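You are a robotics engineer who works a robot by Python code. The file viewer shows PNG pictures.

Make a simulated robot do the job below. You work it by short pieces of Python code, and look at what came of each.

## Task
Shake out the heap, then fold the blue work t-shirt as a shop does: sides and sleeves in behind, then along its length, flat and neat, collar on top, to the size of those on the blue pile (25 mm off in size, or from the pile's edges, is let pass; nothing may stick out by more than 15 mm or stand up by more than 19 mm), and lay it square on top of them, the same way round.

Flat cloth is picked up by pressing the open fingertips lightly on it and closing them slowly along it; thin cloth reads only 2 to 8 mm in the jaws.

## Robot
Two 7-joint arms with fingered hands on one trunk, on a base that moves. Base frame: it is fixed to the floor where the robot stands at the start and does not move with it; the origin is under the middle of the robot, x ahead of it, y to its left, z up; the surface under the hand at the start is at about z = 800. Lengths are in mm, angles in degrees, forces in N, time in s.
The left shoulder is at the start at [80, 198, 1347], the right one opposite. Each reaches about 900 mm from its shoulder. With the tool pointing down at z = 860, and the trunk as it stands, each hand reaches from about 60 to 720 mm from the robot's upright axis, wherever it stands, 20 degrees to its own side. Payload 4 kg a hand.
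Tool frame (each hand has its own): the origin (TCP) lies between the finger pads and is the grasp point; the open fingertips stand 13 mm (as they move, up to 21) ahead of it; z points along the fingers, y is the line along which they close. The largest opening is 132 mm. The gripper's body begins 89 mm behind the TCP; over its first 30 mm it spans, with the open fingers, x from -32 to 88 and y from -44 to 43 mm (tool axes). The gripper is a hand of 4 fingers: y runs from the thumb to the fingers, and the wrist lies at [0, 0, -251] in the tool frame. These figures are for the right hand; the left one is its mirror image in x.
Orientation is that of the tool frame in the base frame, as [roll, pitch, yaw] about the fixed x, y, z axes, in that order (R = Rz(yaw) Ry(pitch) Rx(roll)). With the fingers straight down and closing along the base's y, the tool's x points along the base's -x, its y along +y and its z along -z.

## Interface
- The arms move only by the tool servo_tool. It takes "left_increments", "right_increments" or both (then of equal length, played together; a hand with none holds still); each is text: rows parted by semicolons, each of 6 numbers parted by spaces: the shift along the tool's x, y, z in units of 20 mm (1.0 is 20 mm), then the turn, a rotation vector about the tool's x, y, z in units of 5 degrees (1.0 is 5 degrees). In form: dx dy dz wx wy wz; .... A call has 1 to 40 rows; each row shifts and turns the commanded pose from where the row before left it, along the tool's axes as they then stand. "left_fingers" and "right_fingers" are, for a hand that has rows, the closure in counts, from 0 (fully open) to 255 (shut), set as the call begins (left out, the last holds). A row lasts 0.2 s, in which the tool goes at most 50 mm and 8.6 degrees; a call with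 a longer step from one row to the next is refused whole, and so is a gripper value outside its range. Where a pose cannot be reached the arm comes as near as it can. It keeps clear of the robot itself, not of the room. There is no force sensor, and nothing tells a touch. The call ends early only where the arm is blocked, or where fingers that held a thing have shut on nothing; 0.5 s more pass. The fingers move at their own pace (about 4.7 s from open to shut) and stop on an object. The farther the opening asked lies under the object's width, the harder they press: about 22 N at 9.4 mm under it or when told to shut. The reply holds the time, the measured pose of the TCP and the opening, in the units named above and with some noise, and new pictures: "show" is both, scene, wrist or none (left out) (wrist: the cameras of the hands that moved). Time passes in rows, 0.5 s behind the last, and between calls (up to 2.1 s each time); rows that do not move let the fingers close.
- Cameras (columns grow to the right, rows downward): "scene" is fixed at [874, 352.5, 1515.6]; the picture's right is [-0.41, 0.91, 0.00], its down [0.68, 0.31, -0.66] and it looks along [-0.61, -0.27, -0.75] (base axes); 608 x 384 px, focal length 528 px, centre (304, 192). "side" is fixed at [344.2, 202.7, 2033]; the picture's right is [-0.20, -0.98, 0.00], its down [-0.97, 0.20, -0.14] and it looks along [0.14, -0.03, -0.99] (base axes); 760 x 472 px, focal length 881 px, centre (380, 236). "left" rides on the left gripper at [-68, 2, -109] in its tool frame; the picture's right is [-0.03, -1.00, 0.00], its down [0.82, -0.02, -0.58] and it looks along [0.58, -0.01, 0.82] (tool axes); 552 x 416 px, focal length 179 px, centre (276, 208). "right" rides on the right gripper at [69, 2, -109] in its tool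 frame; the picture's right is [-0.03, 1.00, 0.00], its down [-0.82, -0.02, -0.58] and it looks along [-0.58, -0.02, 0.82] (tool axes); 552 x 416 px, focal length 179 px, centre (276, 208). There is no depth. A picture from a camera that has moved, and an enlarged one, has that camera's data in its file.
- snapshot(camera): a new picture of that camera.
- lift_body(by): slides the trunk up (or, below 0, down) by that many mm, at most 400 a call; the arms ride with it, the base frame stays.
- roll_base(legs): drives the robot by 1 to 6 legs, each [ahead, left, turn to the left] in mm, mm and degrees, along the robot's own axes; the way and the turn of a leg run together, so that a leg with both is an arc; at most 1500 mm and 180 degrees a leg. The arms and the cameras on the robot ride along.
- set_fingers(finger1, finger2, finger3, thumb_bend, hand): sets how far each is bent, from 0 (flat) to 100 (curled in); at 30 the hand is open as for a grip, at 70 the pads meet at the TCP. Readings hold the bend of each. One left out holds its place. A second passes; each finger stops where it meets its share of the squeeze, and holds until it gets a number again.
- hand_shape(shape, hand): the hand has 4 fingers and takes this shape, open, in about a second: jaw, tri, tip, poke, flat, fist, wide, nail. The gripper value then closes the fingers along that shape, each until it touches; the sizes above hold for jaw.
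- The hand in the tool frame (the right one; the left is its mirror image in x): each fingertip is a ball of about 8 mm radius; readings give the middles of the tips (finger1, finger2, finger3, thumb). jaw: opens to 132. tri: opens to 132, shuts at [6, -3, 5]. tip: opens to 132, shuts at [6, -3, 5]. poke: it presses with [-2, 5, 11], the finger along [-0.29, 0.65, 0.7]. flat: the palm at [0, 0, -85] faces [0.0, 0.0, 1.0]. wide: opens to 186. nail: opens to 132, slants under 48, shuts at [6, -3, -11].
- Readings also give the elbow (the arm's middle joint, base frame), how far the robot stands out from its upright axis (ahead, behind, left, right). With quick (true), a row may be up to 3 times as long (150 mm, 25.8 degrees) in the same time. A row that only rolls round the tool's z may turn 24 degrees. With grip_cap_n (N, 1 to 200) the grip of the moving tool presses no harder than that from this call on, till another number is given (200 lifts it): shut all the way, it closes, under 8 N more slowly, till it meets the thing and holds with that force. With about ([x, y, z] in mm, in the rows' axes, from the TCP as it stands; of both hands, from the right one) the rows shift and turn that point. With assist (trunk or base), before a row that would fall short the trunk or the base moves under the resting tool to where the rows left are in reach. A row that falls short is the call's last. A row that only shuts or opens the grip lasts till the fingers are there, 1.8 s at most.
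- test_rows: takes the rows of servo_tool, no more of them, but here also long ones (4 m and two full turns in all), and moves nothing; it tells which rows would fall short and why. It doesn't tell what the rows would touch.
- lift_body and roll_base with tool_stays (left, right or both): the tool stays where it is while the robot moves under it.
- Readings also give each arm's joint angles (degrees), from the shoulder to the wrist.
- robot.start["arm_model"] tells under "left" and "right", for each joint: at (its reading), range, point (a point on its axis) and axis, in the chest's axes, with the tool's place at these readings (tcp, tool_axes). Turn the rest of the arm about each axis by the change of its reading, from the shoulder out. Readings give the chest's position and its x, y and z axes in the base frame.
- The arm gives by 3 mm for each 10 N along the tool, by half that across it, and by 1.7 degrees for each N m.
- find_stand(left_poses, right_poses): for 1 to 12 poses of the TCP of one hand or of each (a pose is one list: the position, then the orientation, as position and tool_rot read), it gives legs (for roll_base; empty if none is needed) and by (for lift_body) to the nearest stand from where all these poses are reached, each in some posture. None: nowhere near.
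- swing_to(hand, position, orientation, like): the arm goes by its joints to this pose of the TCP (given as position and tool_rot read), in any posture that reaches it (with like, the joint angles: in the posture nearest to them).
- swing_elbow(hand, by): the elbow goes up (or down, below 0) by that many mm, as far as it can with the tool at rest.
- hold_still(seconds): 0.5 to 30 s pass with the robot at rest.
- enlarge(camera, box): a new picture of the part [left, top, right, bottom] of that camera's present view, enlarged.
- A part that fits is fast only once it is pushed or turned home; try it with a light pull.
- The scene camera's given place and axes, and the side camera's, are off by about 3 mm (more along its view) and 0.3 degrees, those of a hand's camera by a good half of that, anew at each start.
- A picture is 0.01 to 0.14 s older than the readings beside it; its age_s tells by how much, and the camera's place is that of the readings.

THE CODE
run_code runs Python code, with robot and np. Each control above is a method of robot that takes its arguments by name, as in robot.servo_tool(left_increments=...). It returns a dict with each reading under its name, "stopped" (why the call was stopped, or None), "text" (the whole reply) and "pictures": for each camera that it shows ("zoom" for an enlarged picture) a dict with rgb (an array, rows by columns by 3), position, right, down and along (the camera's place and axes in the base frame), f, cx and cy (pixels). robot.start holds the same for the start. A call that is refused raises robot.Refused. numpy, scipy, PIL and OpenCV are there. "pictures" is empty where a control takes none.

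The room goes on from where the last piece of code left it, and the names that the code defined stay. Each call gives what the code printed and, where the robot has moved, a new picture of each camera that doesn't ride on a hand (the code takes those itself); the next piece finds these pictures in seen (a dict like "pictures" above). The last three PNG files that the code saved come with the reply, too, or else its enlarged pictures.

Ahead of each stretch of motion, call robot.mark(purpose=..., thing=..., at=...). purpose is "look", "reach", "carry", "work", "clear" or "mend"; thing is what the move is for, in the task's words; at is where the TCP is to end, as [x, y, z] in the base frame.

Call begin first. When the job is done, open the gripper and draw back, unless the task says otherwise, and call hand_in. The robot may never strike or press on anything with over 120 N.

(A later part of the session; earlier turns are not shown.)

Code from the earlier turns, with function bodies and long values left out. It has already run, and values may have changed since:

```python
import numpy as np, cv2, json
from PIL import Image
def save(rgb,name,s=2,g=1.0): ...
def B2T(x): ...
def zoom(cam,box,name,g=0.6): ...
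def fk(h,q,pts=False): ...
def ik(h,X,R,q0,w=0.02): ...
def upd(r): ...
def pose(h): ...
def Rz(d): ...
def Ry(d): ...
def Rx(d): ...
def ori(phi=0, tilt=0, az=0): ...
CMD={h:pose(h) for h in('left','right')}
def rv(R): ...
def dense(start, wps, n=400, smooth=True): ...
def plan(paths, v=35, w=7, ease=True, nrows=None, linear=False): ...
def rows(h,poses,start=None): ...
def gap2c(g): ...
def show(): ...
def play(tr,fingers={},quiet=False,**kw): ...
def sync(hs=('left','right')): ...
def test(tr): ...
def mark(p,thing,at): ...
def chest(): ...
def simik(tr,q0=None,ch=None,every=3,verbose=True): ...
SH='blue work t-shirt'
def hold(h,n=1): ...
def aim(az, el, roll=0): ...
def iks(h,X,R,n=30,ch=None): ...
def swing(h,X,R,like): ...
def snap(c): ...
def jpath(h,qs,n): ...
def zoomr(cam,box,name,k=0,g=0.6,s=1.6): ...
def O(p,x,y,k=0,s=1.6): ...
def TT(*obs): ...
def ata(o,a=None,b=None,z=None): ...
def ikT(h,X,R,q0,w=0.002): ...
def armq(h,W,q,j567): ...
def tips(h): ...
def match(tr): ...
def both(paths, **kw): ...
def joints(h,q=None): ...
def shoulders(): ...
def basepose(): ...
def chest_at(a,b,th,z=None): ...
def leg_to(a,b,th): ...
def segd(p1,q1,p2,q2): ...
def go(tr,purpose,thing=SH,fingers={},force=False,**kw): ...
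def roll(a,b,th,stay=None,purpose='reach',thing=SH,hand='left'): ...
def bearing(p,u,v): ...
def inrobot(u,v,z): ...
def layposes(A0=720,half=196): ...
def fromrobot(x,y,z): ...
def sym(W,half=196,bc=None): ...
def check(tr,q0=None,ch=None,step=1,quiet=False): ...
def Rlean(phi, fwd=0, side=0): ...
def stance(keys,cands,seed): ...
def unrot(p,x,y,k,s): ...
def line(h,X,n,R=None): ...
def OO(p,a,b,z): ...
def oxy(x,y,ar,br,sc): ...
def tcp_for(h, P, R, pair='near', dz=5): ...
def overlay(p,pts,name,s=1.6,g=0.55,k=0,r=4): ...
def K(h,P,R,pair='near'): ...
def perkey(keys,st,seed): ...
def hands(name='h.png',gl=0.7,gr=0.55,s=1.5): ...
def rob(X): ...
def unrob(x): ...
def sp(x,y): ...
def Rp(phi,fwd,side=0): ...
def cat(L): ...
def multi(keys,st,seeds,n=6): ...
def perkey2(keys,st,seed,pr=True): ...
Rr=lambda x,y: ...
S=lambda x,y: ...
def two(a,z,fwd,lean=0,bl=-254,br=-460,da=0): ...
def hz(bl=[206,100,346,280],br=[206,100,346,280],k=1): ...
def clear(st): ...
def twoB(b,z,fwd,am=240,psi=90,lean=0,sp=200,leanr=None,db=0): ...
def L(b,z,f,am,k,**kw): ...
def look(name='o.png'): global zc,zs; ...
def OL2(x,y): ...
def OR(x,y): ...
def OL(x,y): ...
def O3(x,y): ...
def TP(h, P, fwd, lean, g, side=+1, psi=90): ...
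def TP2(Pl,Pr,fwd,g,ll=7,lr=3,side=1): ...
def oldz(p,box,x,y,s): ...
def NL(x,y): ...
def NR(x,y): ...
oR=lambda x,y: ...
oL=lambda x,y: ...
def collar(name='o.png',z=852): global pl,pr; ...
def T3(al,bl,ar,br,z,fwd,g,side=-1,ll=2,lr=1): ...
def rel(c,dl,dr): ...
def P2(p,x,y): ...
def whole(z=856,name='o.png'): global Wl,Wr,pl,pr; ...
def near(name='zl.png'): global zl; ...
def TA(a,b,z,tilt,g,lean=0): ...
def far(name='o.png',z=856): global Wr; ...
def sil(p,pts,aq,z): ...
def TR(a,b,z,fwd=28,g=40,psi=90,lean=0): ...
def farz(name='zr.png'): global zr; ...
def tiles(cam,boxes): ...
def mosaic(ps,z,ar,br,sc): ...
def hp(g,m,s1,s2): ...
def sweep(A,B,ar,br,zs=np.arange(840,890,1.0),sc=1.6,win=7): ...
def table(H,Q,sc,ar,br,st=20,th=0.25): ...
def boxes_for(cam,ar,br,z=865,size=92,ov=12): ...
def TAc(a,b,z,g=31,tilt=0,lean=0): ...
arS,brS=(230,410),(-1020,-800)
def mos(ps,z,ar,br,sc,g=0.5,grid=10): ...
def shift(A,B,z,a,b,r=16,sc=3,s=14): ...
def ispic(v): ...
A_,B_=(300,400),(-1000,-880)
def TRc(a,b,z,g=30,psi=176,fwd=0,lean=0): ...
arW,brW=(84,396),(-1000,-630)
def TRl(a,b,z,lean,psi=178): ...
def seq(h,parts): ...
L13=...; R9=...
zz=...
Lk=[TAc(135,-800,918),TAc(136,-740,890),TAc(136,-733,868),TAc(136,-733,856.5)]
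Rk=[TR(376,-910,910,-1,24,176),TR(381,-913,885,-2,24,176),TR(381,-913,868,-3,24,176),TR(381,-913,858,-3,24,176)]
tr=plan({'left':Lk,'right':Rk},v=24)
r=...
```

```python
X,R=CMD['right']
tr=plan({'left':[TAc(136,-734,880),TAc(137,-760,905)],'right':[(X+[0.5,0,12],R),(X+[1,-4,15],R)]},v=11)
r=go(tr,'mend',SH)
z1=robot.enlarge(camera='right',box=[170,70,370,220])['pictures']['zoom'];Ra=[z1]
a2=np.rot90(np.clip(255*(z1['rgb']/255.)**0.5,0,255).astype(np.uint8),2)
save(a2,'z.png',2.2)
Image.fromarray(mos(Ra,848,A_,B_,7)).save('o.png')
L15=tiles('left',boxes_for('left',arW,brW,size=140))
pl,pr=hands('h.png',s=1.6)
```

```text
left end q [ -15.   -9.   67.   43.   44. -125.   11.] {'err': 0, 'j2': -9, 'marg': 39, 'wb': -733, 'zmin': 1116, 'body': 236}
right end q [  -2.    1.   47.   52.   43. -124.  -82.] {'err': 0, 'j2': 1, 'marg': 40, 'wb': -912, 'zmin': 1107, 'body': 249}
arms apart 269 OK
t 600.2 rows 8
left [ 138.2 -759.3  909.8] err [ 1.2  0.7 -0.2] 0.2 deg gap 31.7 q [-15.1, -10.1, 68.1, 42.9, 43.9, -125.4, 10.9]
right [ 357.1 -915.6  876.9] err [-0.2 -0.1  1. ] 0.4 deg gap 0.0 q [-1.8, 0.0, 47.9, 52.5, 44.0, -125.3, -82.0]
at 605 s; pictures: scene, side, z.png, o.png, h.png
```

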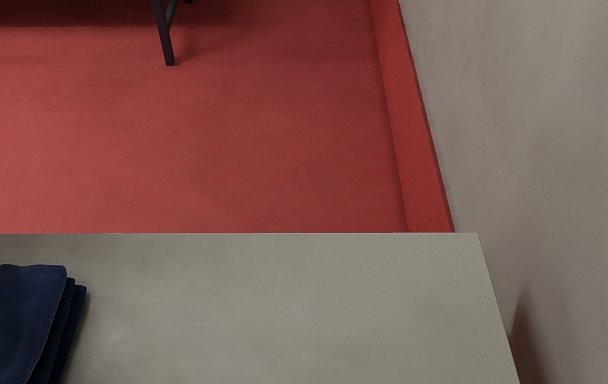

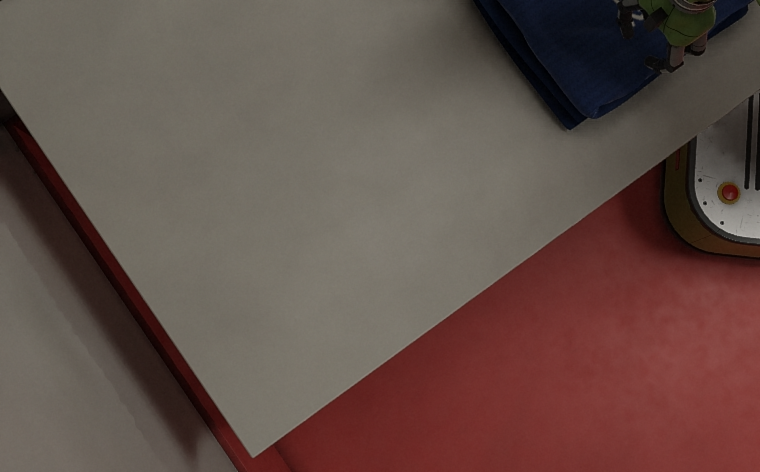

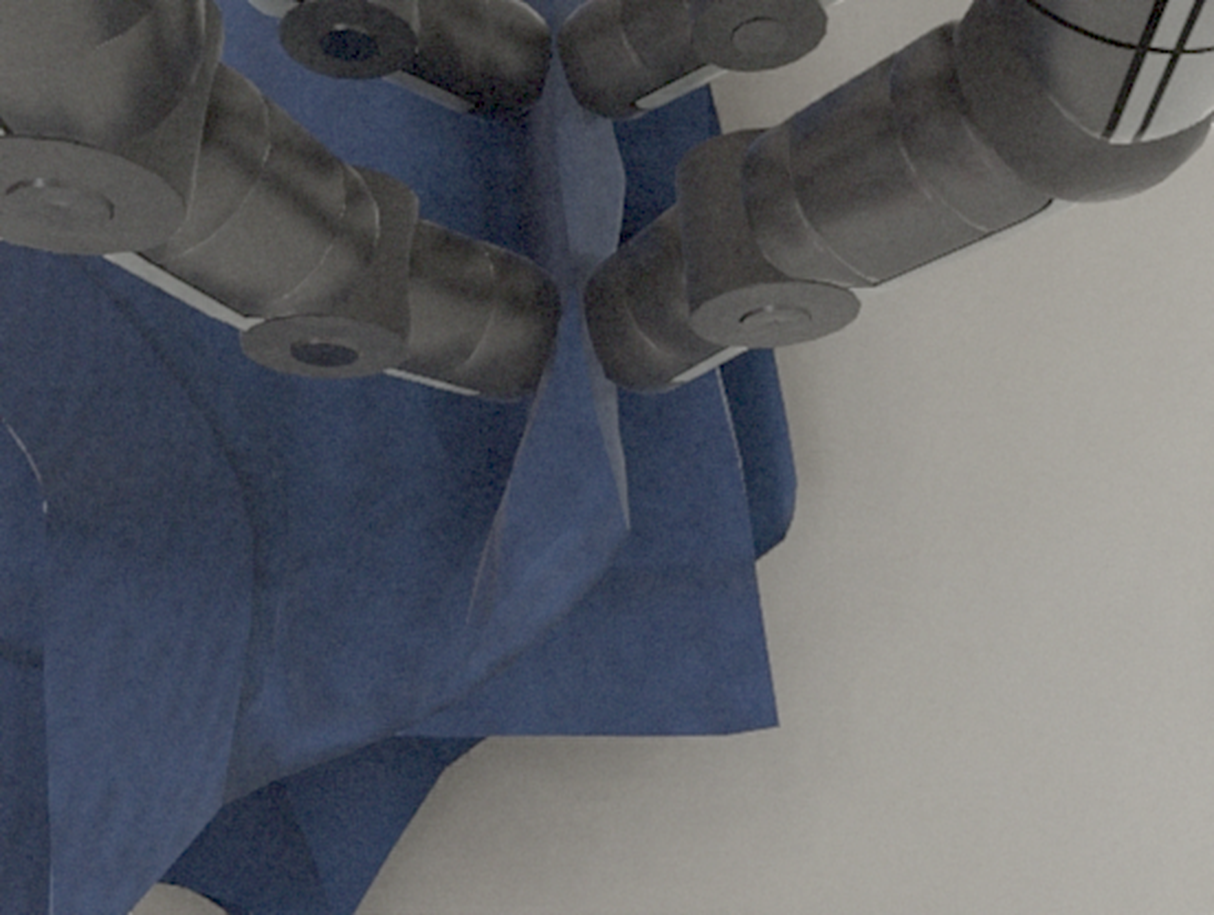

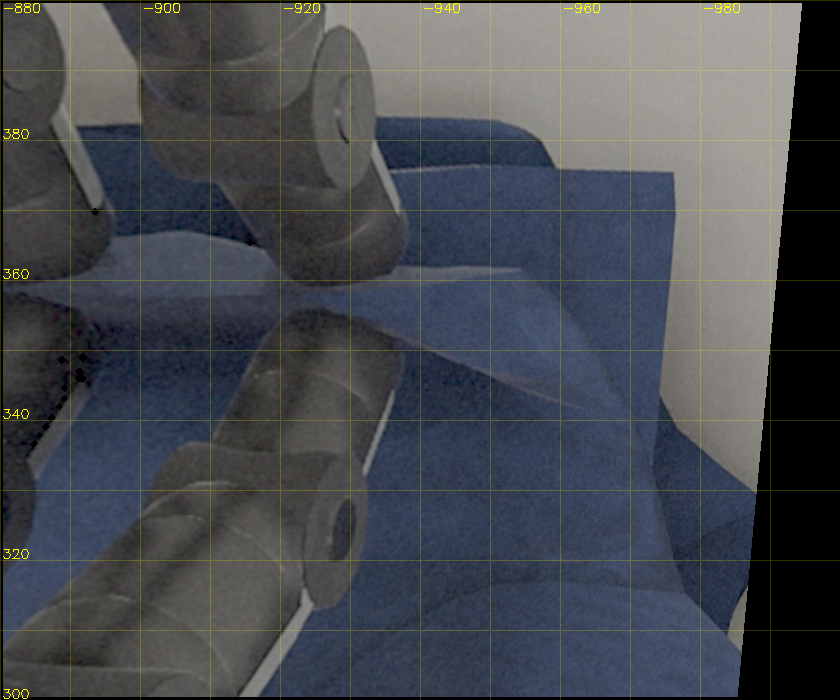

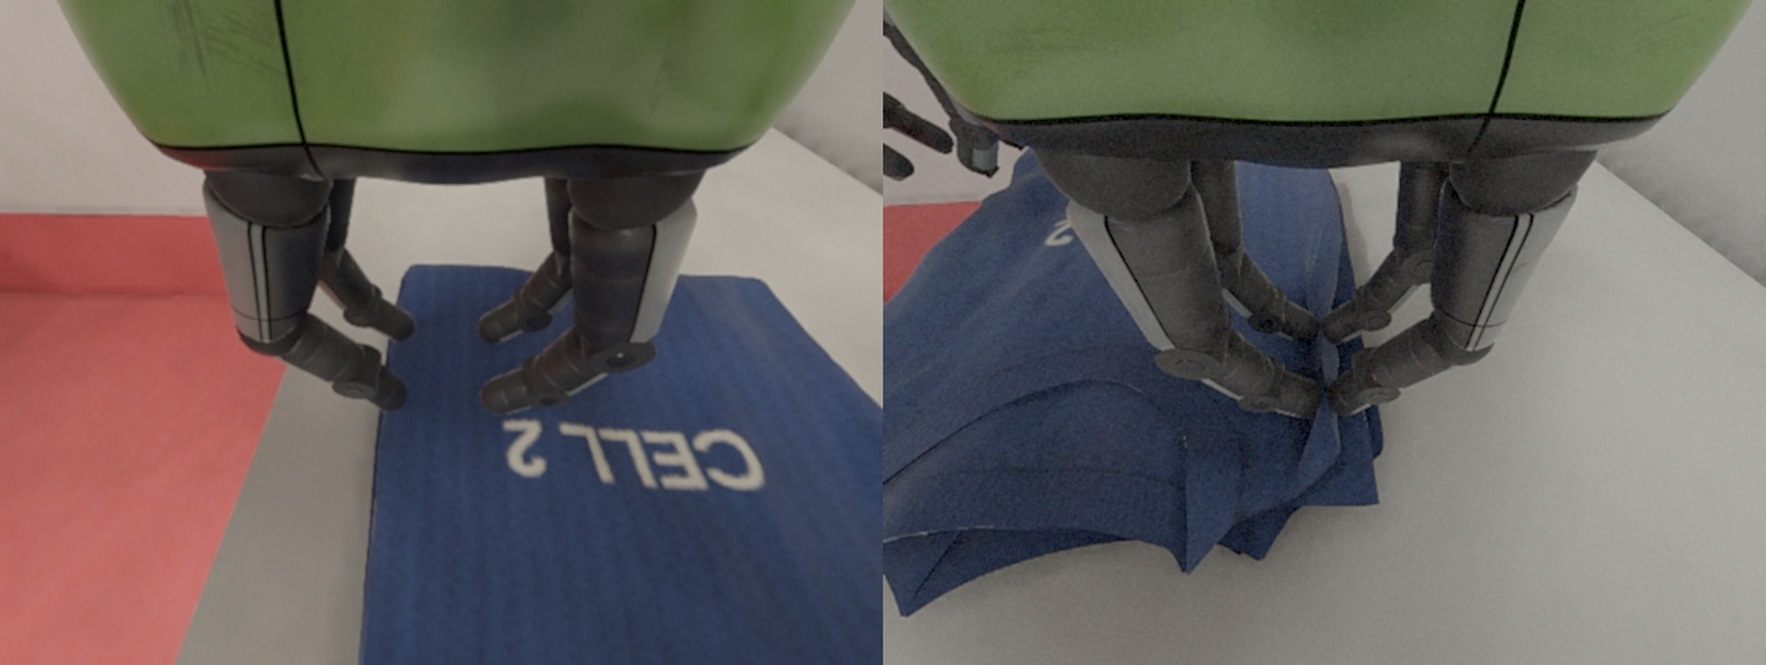

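```python
X,R=CMD['right']
t2={'right':line('right',X+[0.5,-8.5,0],3)};X1=t2['right'][-1][0]
t2['right']+=[(X1+[0,-0.2*i,-4.1*i],R) for i in (1,2,3)]
r=go(t2,'mend',SH)
X,R=CMD['right']
t3={'right':[(X,R)]+[(X+np.array([14,-1,0])*i/6,R) for i in range(1,7)]+[(X+[14,-1,0]+np.array([14,-3,-0.8])*i/5,R) for i in range(1,6)]}
r=go(t3,'mend',SH,fingers={'right':gap2c(30)})
z1=robot.enlarge(camera='right',box=[170,70,370,220])['pictures']['zoom'];Rb=[z1]
a2=np.rot90(np.clip(255*(z1['rgb']/255.)**0.5,0,255).astype(np.uint8),2)
Image.fromarray(mos(Rb,852,A_,B_,7)).save('o.png')
L16=tiles('left',boxes_for('left',arW,brW,size=140))
for a,b in[(340,-700),(340,-760),(320,-800),(250,-830),(170,-830),(130,-830)]: print((a,b),shift(L15,L16,860,a,b,s=20))
pl,pr=hands('h.png',s=1.6);look('l.png')
```

```text
right end q [  -1.   -1.   46.   53.   42. -123.  -84.] {'err': 0, 'j2': -1, 'marg': 39, 'wb': -918, 'zmin': 1104, 'body': 245}
arms apart 269 OK
t 608.2 rows 6
left [ 137.9 -759.4  909.7] err [ 0.9  0.6 -0.3] 0.2 deg gap 31.7 q [-15.0, -10.1, 68.1, 42.9, 43.9, -125.4, 10.8]
right [ 357.7 -925.5  865. ] err [-0.2 -0.8  1.4] 0.4 deg gap 0.0 q [-1.0, -1.3, 46.9, 53.6, 42.9, -123.5, -84.0]
right end q [   2.    4.   43.   51.   41. -121.  -88.] {'err': 0, 'j2': -1, 'marg': 42, 'wb': -925, 'zmin': 1104, 'body': 246}
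arms apart 274 OK
t 612.1 rows 12
left [ 138.1 -759.4  909.6] err [ 1.1  0.6 -0.4] 0.2 deg gap 31.7 q [-15.0, -10.1, 68.1, 42.9, 43.9, -125.4, 10.8]
right [ 385.2 -929.2  863.6] err [-0.6 -0.5  0.8] 0.4 deg gap 32.0 q [1.9, 3.1, 44.1, 50.9, 42.0, -121.9, -87.8]
(340, -700) (6.7, -7.0, 0.58)
(340, -760) (6.7, -8.3, 0.71)
(320, -800) (4.3, -8.7, 0.64)
(250, -830) (8.3, -8.0, 0.37)
(170, -830) (3.3, -3.0, 0.81)
(130, -830) (3.3, -2.0, 0.74)
at 612 s; pictures: scene, side, o.png, h.png, l.png
```

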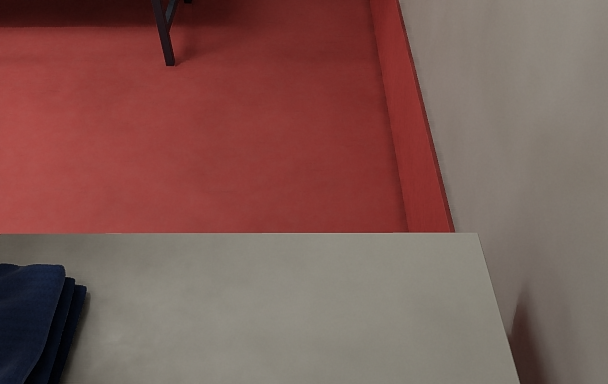

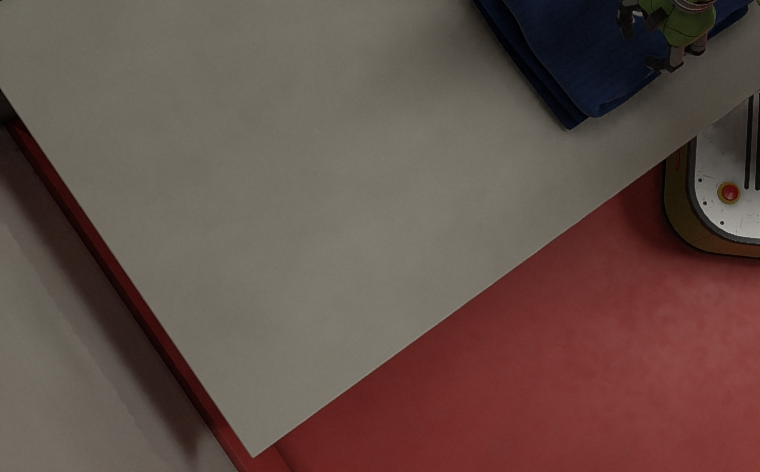

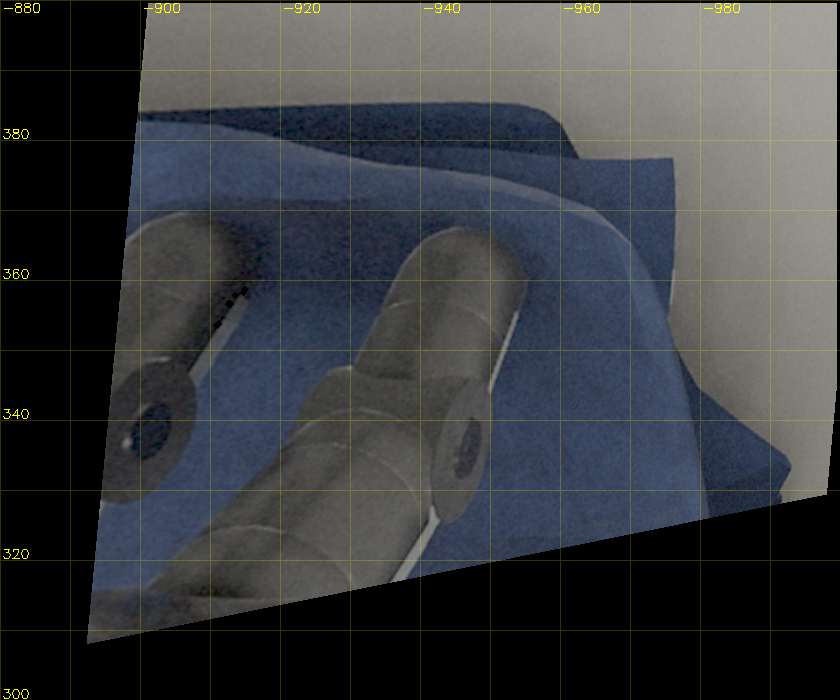

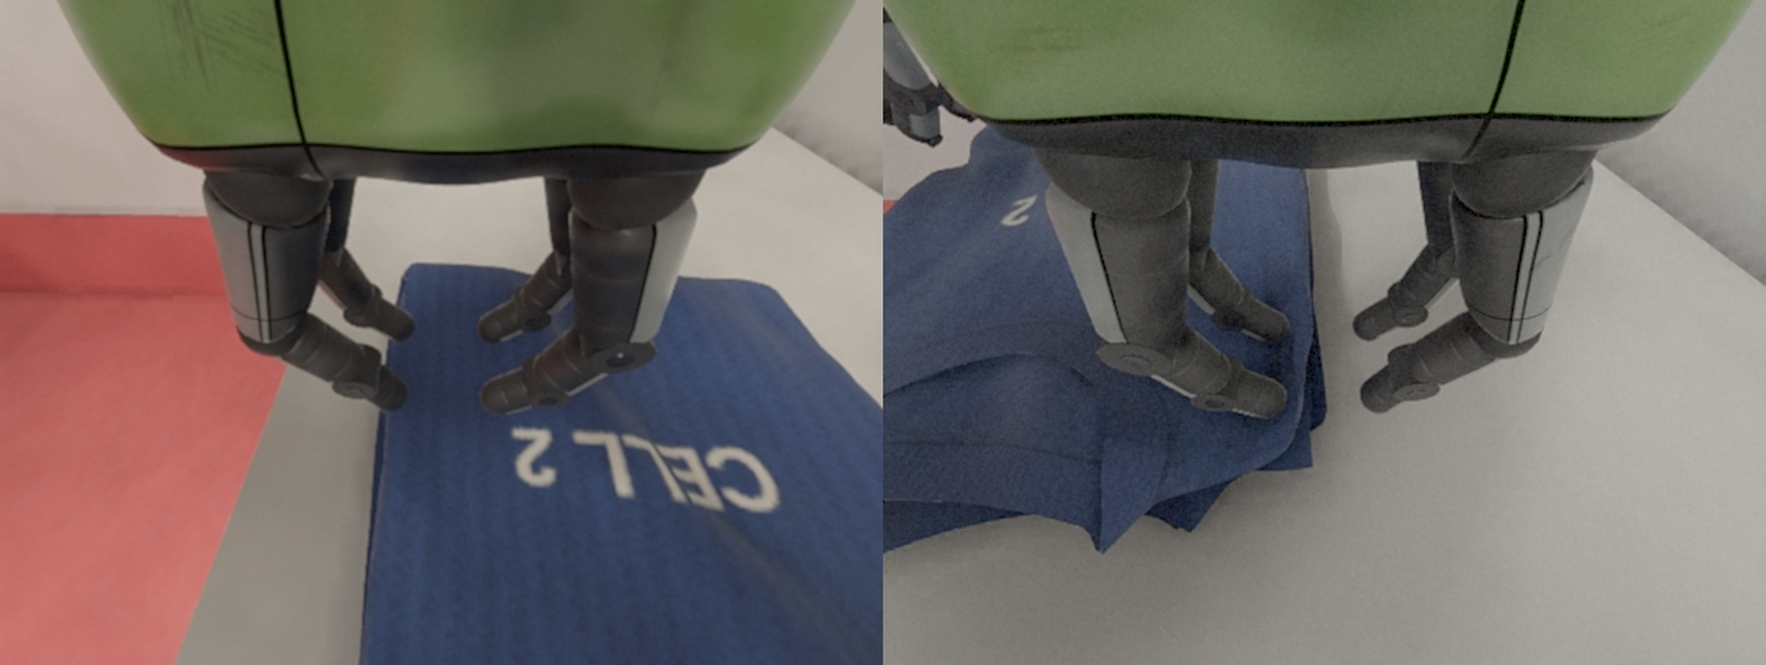

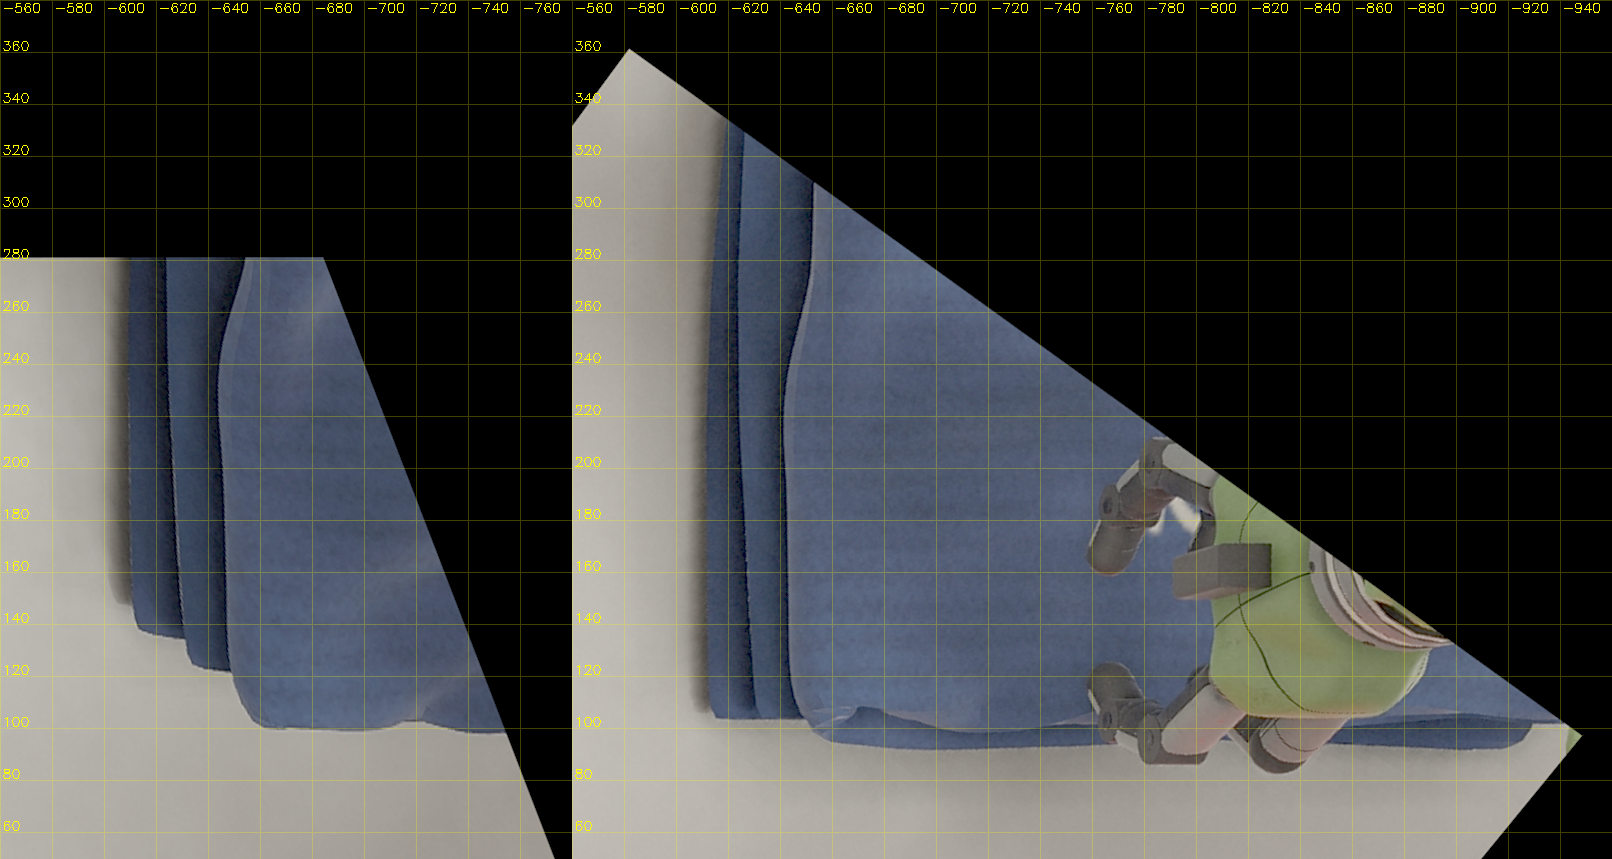

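```python
def TLl(a,b,z,lean,tilt=0):
    R=Rx(lean)@TAc(0,0,0,31,tilt)[1]
    return (np.array([a,b,z],float)-R@np.array([-18,0,5.]),R)
keep=dict(CMD);X,R=CMD['right']
tr=plan({'left':[TAc(220,-735,915),TLl(312,-700,908,26)],'right':[(X+[0,0,-1],R),(X+[0,0,-2.2],R)]},v=32);print(check(tr));q0=dict(check.q)
CMD['left']=tr['left'][-1];t2=plan({'left':[TLl(318,-682,856,26)]},v=16);print(check(t2,q0=q0));CMD.update(keep)
print(robot.test_rows(left_increments='; '.join(rows('left',tr['left']+t2['left'])))['text'][:400])
```

```text
left end q [-27.  41.  23.  24.   4. -94.  10.] {'err': 0, 'j2': -7, 'marg': 39, 'wb': -686, 'zmin': 1146, 'body': 238}
right end q [   2.    4.   43.   51.   41. -120.  -88.] {'err': 0, 'j2': 4, 'marg': 43, 'wb': -929, 'zmin': 1108, 'body': 254}
arms apart 155 OK
True
left end q [-26.  65. -12.  19.  -6. -75.   9.] {'err': 2, 'j2': 42, 'marg': 71, 'wb': -669, 'zmin': 1095, 'body': 286}
arms apart 156 NOT OK
False
left hand would fall short: row 14 (row 14: the arm is stretched; short by 4.0 mm and 0.0 degrees; the last pose is in reach with the trunk moved by -50.0 mm; with assist the robot looks for a place from which the rows are in reach)
left fingertips at the last pose, as now bent (base frame): [[846.0, -82.0, 856.0], [834.0, -52.0, 872.0], [790.0, -72.0, 872.0], [804.0, -102.0, 855.0]]
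at 612 s; pictures: scene, side
```

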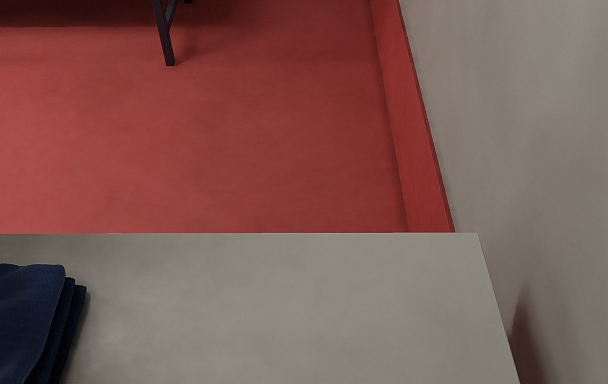

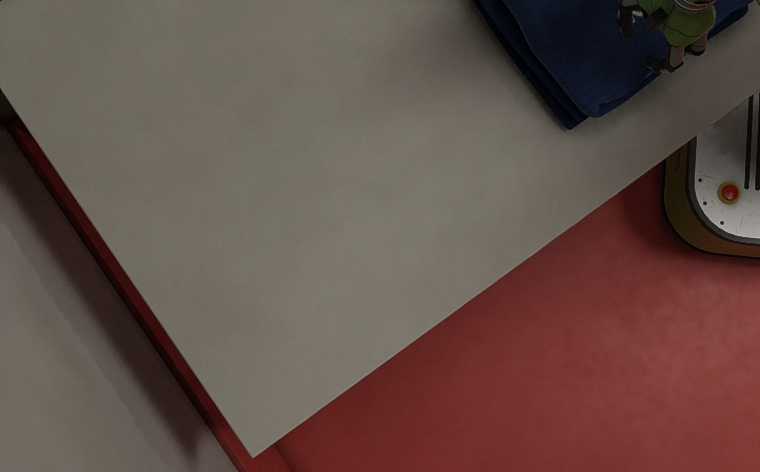

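```python
X,R=CMD['right']
tr=plan({'left':[TAc(215,-738,915),TLl(300,-700,912,26)],'right':[(X+[0,0,-1],R),(X+[0,0,-2.2],R)]},v=32)
r=go(tr,'reach',SH)
if r:
    L17=tiles('left',boxes_for('left',arW,brW,size=140))
    HL,QL,sc=sweep(L16,L17,arW,(-860,-630),zs=zz,win=6);table(HL,QL,sc,arW,(-860,-630),12,0.33)
    pl,pr=hands('h.png',s=1.6)
```

```text
left end q [-27.  35.  29.  26.   5. -97.  10.] {'err': 0, 'j2': -7, 'marg': 39, 'wb': -686, 'zmin': 1150, 'body': 238}
right end q [   2.    4.   43.   51.   41. -120.  -88.] {'err': 0, 'j2': 4, 'marg': 43, 'wb': -929, 'zmin': 1108, 'body': 254}
arms apart 162 OK
t 615.1 rows 9
left [ 300.1 -685.4  923.9] err [ 0.1  0.6 -0.5] 0.1 deg gap 31.7 q [-27.0, 34.1, 30.4, 26.0, 5.3, -97.4, 10.4]
right [ 385.3 -929.6  861. ] err [-0.5 -0.9  0.4] 0.4 deg gap 31.7 q [1.9, 3.1, 43.8, 50.9, 41.7, -121.4, -88.2]
     -640 -652 -664 -676 -688 -700 -712 -724 -736 -748 -760 -772 -784 -796 -808 -820 -832 -844 -856
 386    .    .    .    .    .    .    .    .  857    .    .    .    .    .    .    .    .    .    .
 374    .  853    .    .    .    .  865    .    .  854  869    .    .    .    .    .    .    .    .
 362    .  852  865  865  865  865  865  865  853  868  868    .    .    .    .    .    .    .    .
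 350    .    .  865  866  865  866    .    .  868  868  867    .    .    .    .    .    .    .    .
 338    .    .    .  855  867  868  869  854  869  868  866    .    .    .    .    .    .    .    .
 326    .    .    .  868  869  869  869  869  868  866  864    .    .    .    .    .    .    .    .
 314    .    .    .    .  870  870  869  868  867  864  861    .    .    .    .    .    .    .    .
 302    .    .    .    .  870  870    .  865    .  860  858    .    .    .    .    .    .    .    .
 290    .    .    .    .    .  880    .  859  859  858  856    .    .    .    .    .    .    .    .
 278    .    .    .    .    .    .    .  869  856  854  854    .    .    .    .    .    .    .    .
 266    .    .    .    .    .    .    .    .  854  854  854    .    .    .    .    .    .    .    .
 254    .    .    .    .    .    .    .    .  854  854  875    .    .    .    .    .    .    .    .
 242    .    .    .    .    .    .    .    .    .  854  885  886    .    .    .    .    .    .    .
 230    .    .    .    .    .    .    .    .    .    .  878    .    .    .    .    .    .    .    .
 218    .    .    .    .    .    .    .    .    .    .  844  888    .    .    .    .    .    .    .
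 206    .  849    .    .    .    .    .    .    .    .    .    .    .    .    .    .    .    .    .
 194    .    .    .    .    .    .    .    .    .    .    .    .    .    .    .    .    .    .    .
 182    .    .    .    .  885  891    .    .  845    .    .    .    .    .    .    .    .    .    .
 170    .    .    .    .    .  884    .    .    .    .    .    .    .    .    .    .    .    .    .
 158    .    .    .    .    .    .    .    .  885  885  856    .    .    .    .    .    .    .    .
 146    .    .    .  866    .    .  883    .  881  861    .    .    .    .    .    .    .    .    .
 134    .    .  856  867    .  866  865    .    .    .    .    .    .    .    .    .    .    .    .
 122  846  845  856    .  855  867    .    .    .    .    .    .    .    .    .    .    .    .    .
 110    .    .    .    .    .    .    .    .    .    .    .    .    .    .    .    .    .    .    .
  98    .    .    .    .    .    .    .    .    .    .    .    .    .    .    .    .    .    .    .
  86    .    .    .    .    .    .    .    .    .    .    .    .    .    .    .    .    .    .    .
at 615 s; pictures: scene, side, h.png
```

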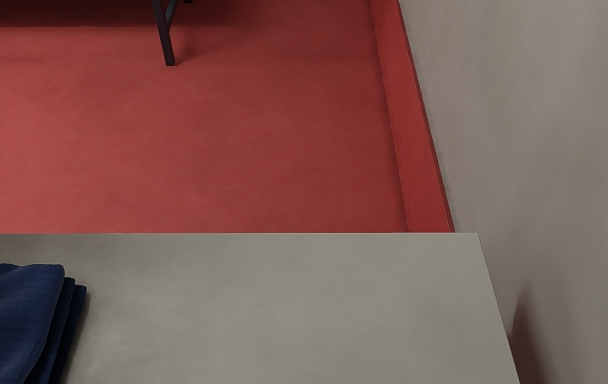

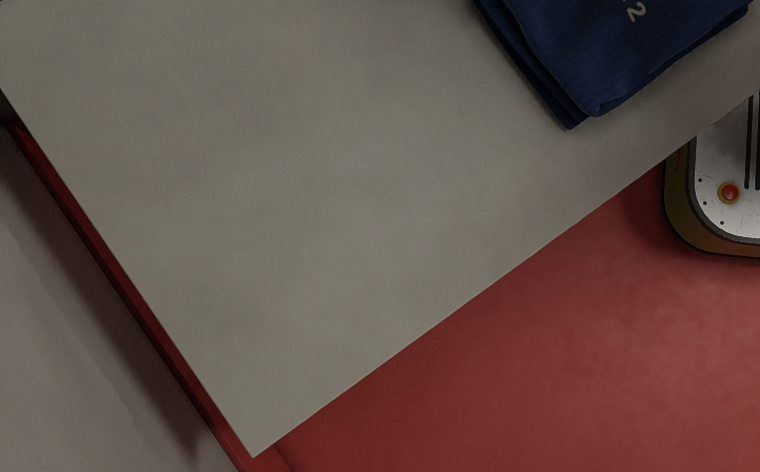

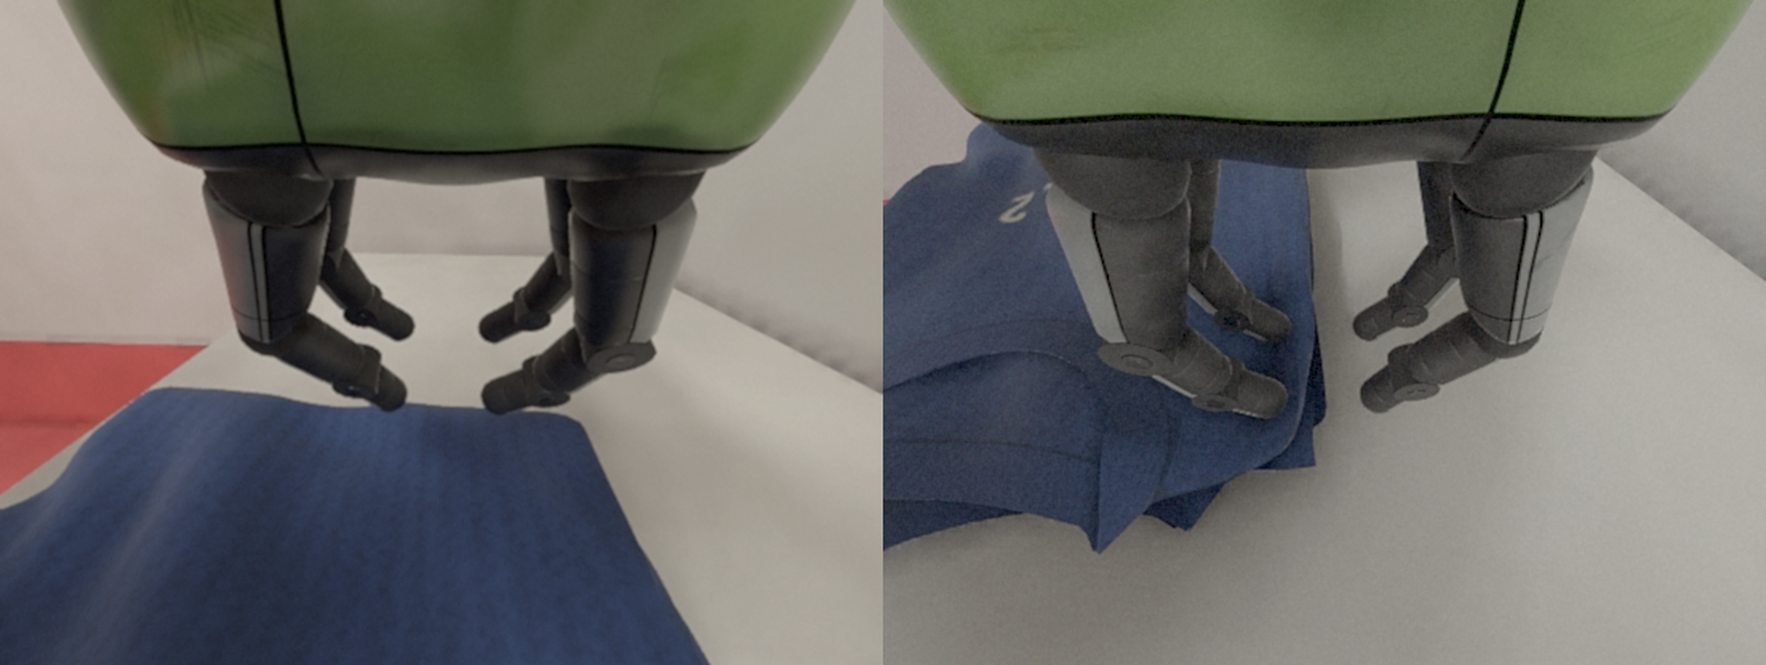

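```python
X,R=CMD['right']
tr=plan({'left':[TLl(303,-686,878,27),TLl(304,-684,856,27)],'right':[(X+[0,0,-1.5],R),(X+[0,0,-1.6],R)]},v=16)
for h in tr: tr[h]+=[tr[h][-1]]*3
r=go(tr,'work',SH)
if r:
    pl,pr=hands('h0.png',s=1.6);look('l0.png')
```

```text
left end q [-26.  48.  11.  19.  -3. -82.   9.] {'err': 0, 'j2': 36, 'marg': 68, 'wb': -670, 'zmin': 1093, 'body': 280}
right end q [   2.    4.   43.   51.   41. -120.  -89.] {'err': 0, 'j2': 4, 'marg': 44, 'wb': -929, 'zmin': 1107, 'body': 254}
arms apart 163 OK
t 617.1 rows 9
left [ 305.4 -669.2  869.9] err [1.4 1.  1.3] 0.3 deg gap 31.7 q [-26.0, 47.1, 11.9, 19.0, -3.1, -81.8, 9.0]
right [ 385.8 -929.3  860. ] err [-0.1 -0.6  1. ] 0.4 deg gap 31.0 q [1.9, 3.5, 43.4, 50.7, 41.5, -121.0, -88.4]
at 617 s; pictures: scene, side, h0.png, l0.png
```

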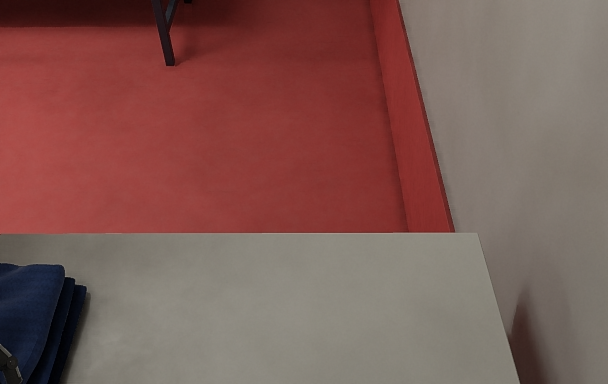

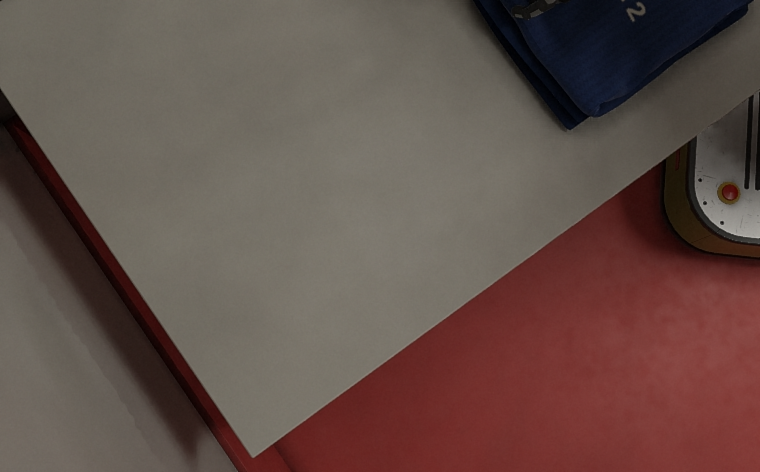

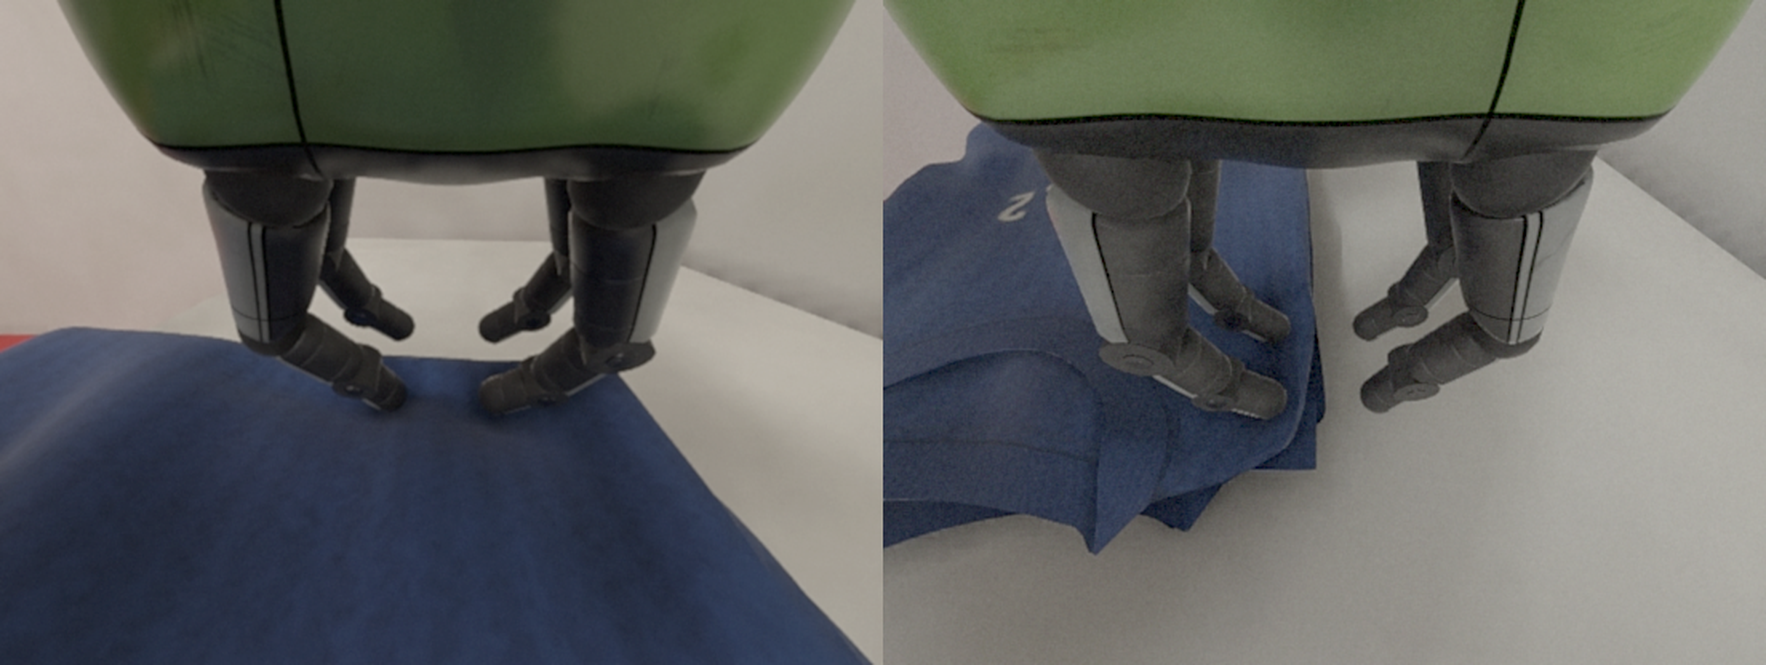

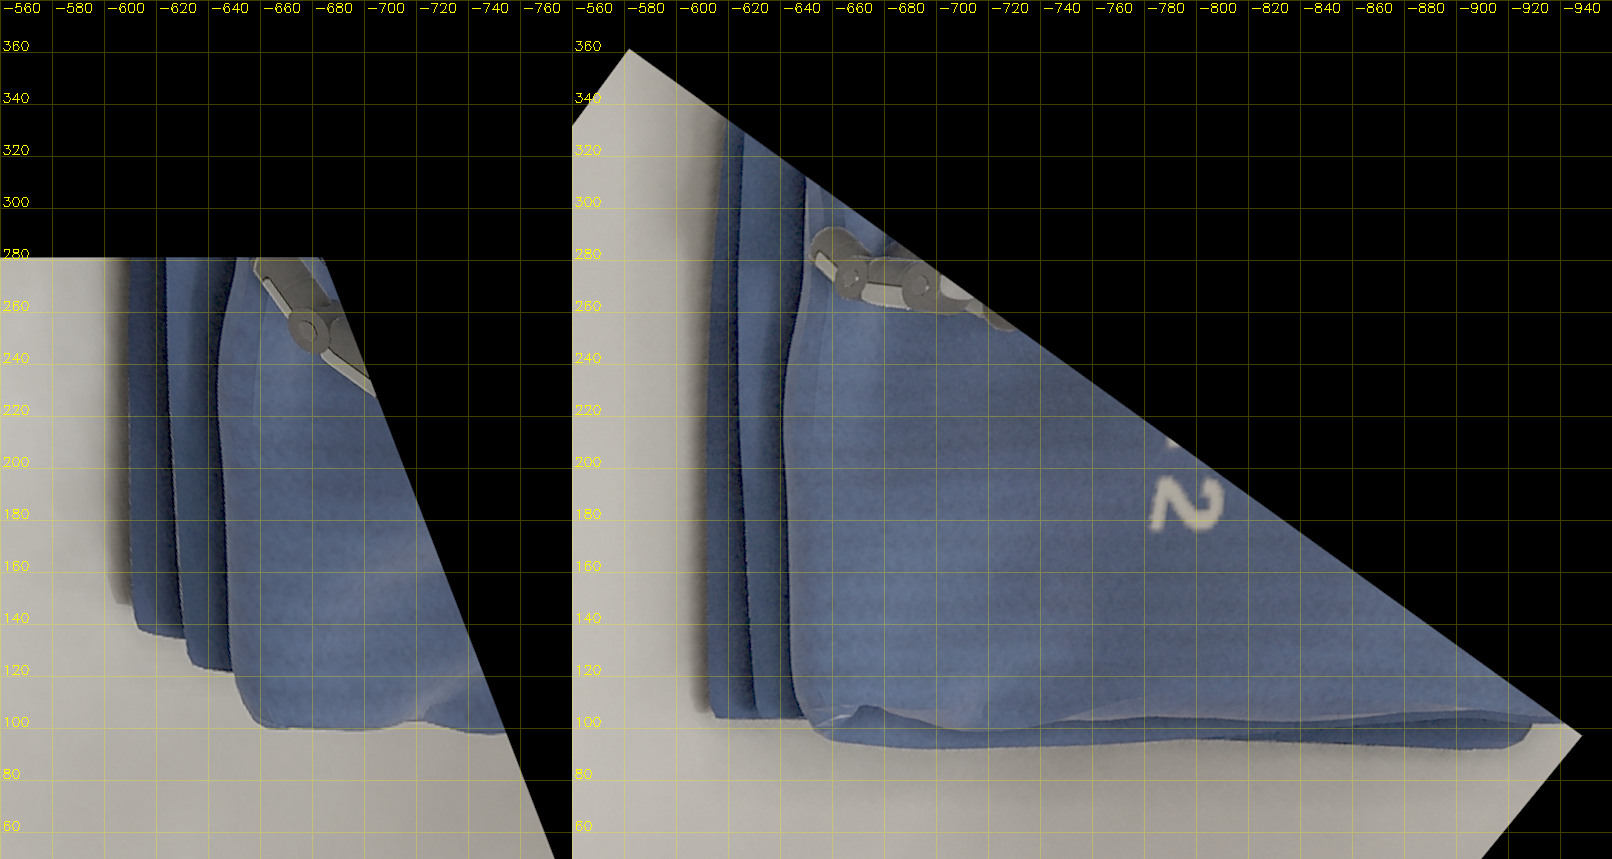

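```python
X,R=CMD['right']
tr=plan({'left':[TLl(304,-684,882,27),TLl(262,-725,925,12),TAc(205,-740,945)],'right':[(X+[0,0,0.2],R),(X+[-2,0,25],R),TRc(352,-915,935)]},v=26)
r=go(tr,'clear',SH)
if r:
    L18=tiles('left',boxes_for('left',arW,brW,size=140));R11=tiles('right',boxes_for('right',arW,brW,size=140))
    pl,pr=hands('h.png',s=1.6);look('l.png')
    Image.fromarray(np.hstack([mos(R11,848,arS,brS,4),mos(R11,860,arS,brS,4)])).save('o.png')
```

```text
left end q [ -17.   10.   63.   27.   43. -124.   12.] {'err': 0, 'j2': 10, 'marg': 40, 'wb': -670, 'zmin': 1100, 'body': 257}
right end q [  -3.   -3.   60.   51.   52. -137.  -73.] {'err': 0, 'j2': -3, 'marg': 27, 'wb': -915, 'zmin': 1108, 'body': 243}
arms apart 166 OK
t 619.6 rows 9
left [ 205.2 -738.7  949.8] err [ 0.2  1.3 -0.2] 0.2 deg gap 31.7 q [-17.1, 10.5, 58.6, 32.3, 44.8, -126.6, 13.7]
right [ 351.6 -914.5  940.2] err [-0.4  0.5  0.2] 0.2 deg gap 31.0 q [-2.5, -0.7, 51.9, 58.4, 55.1, -141.5, -70.3]
at 620 s; pictures: scene, side, h.png, l.png, o.png
```

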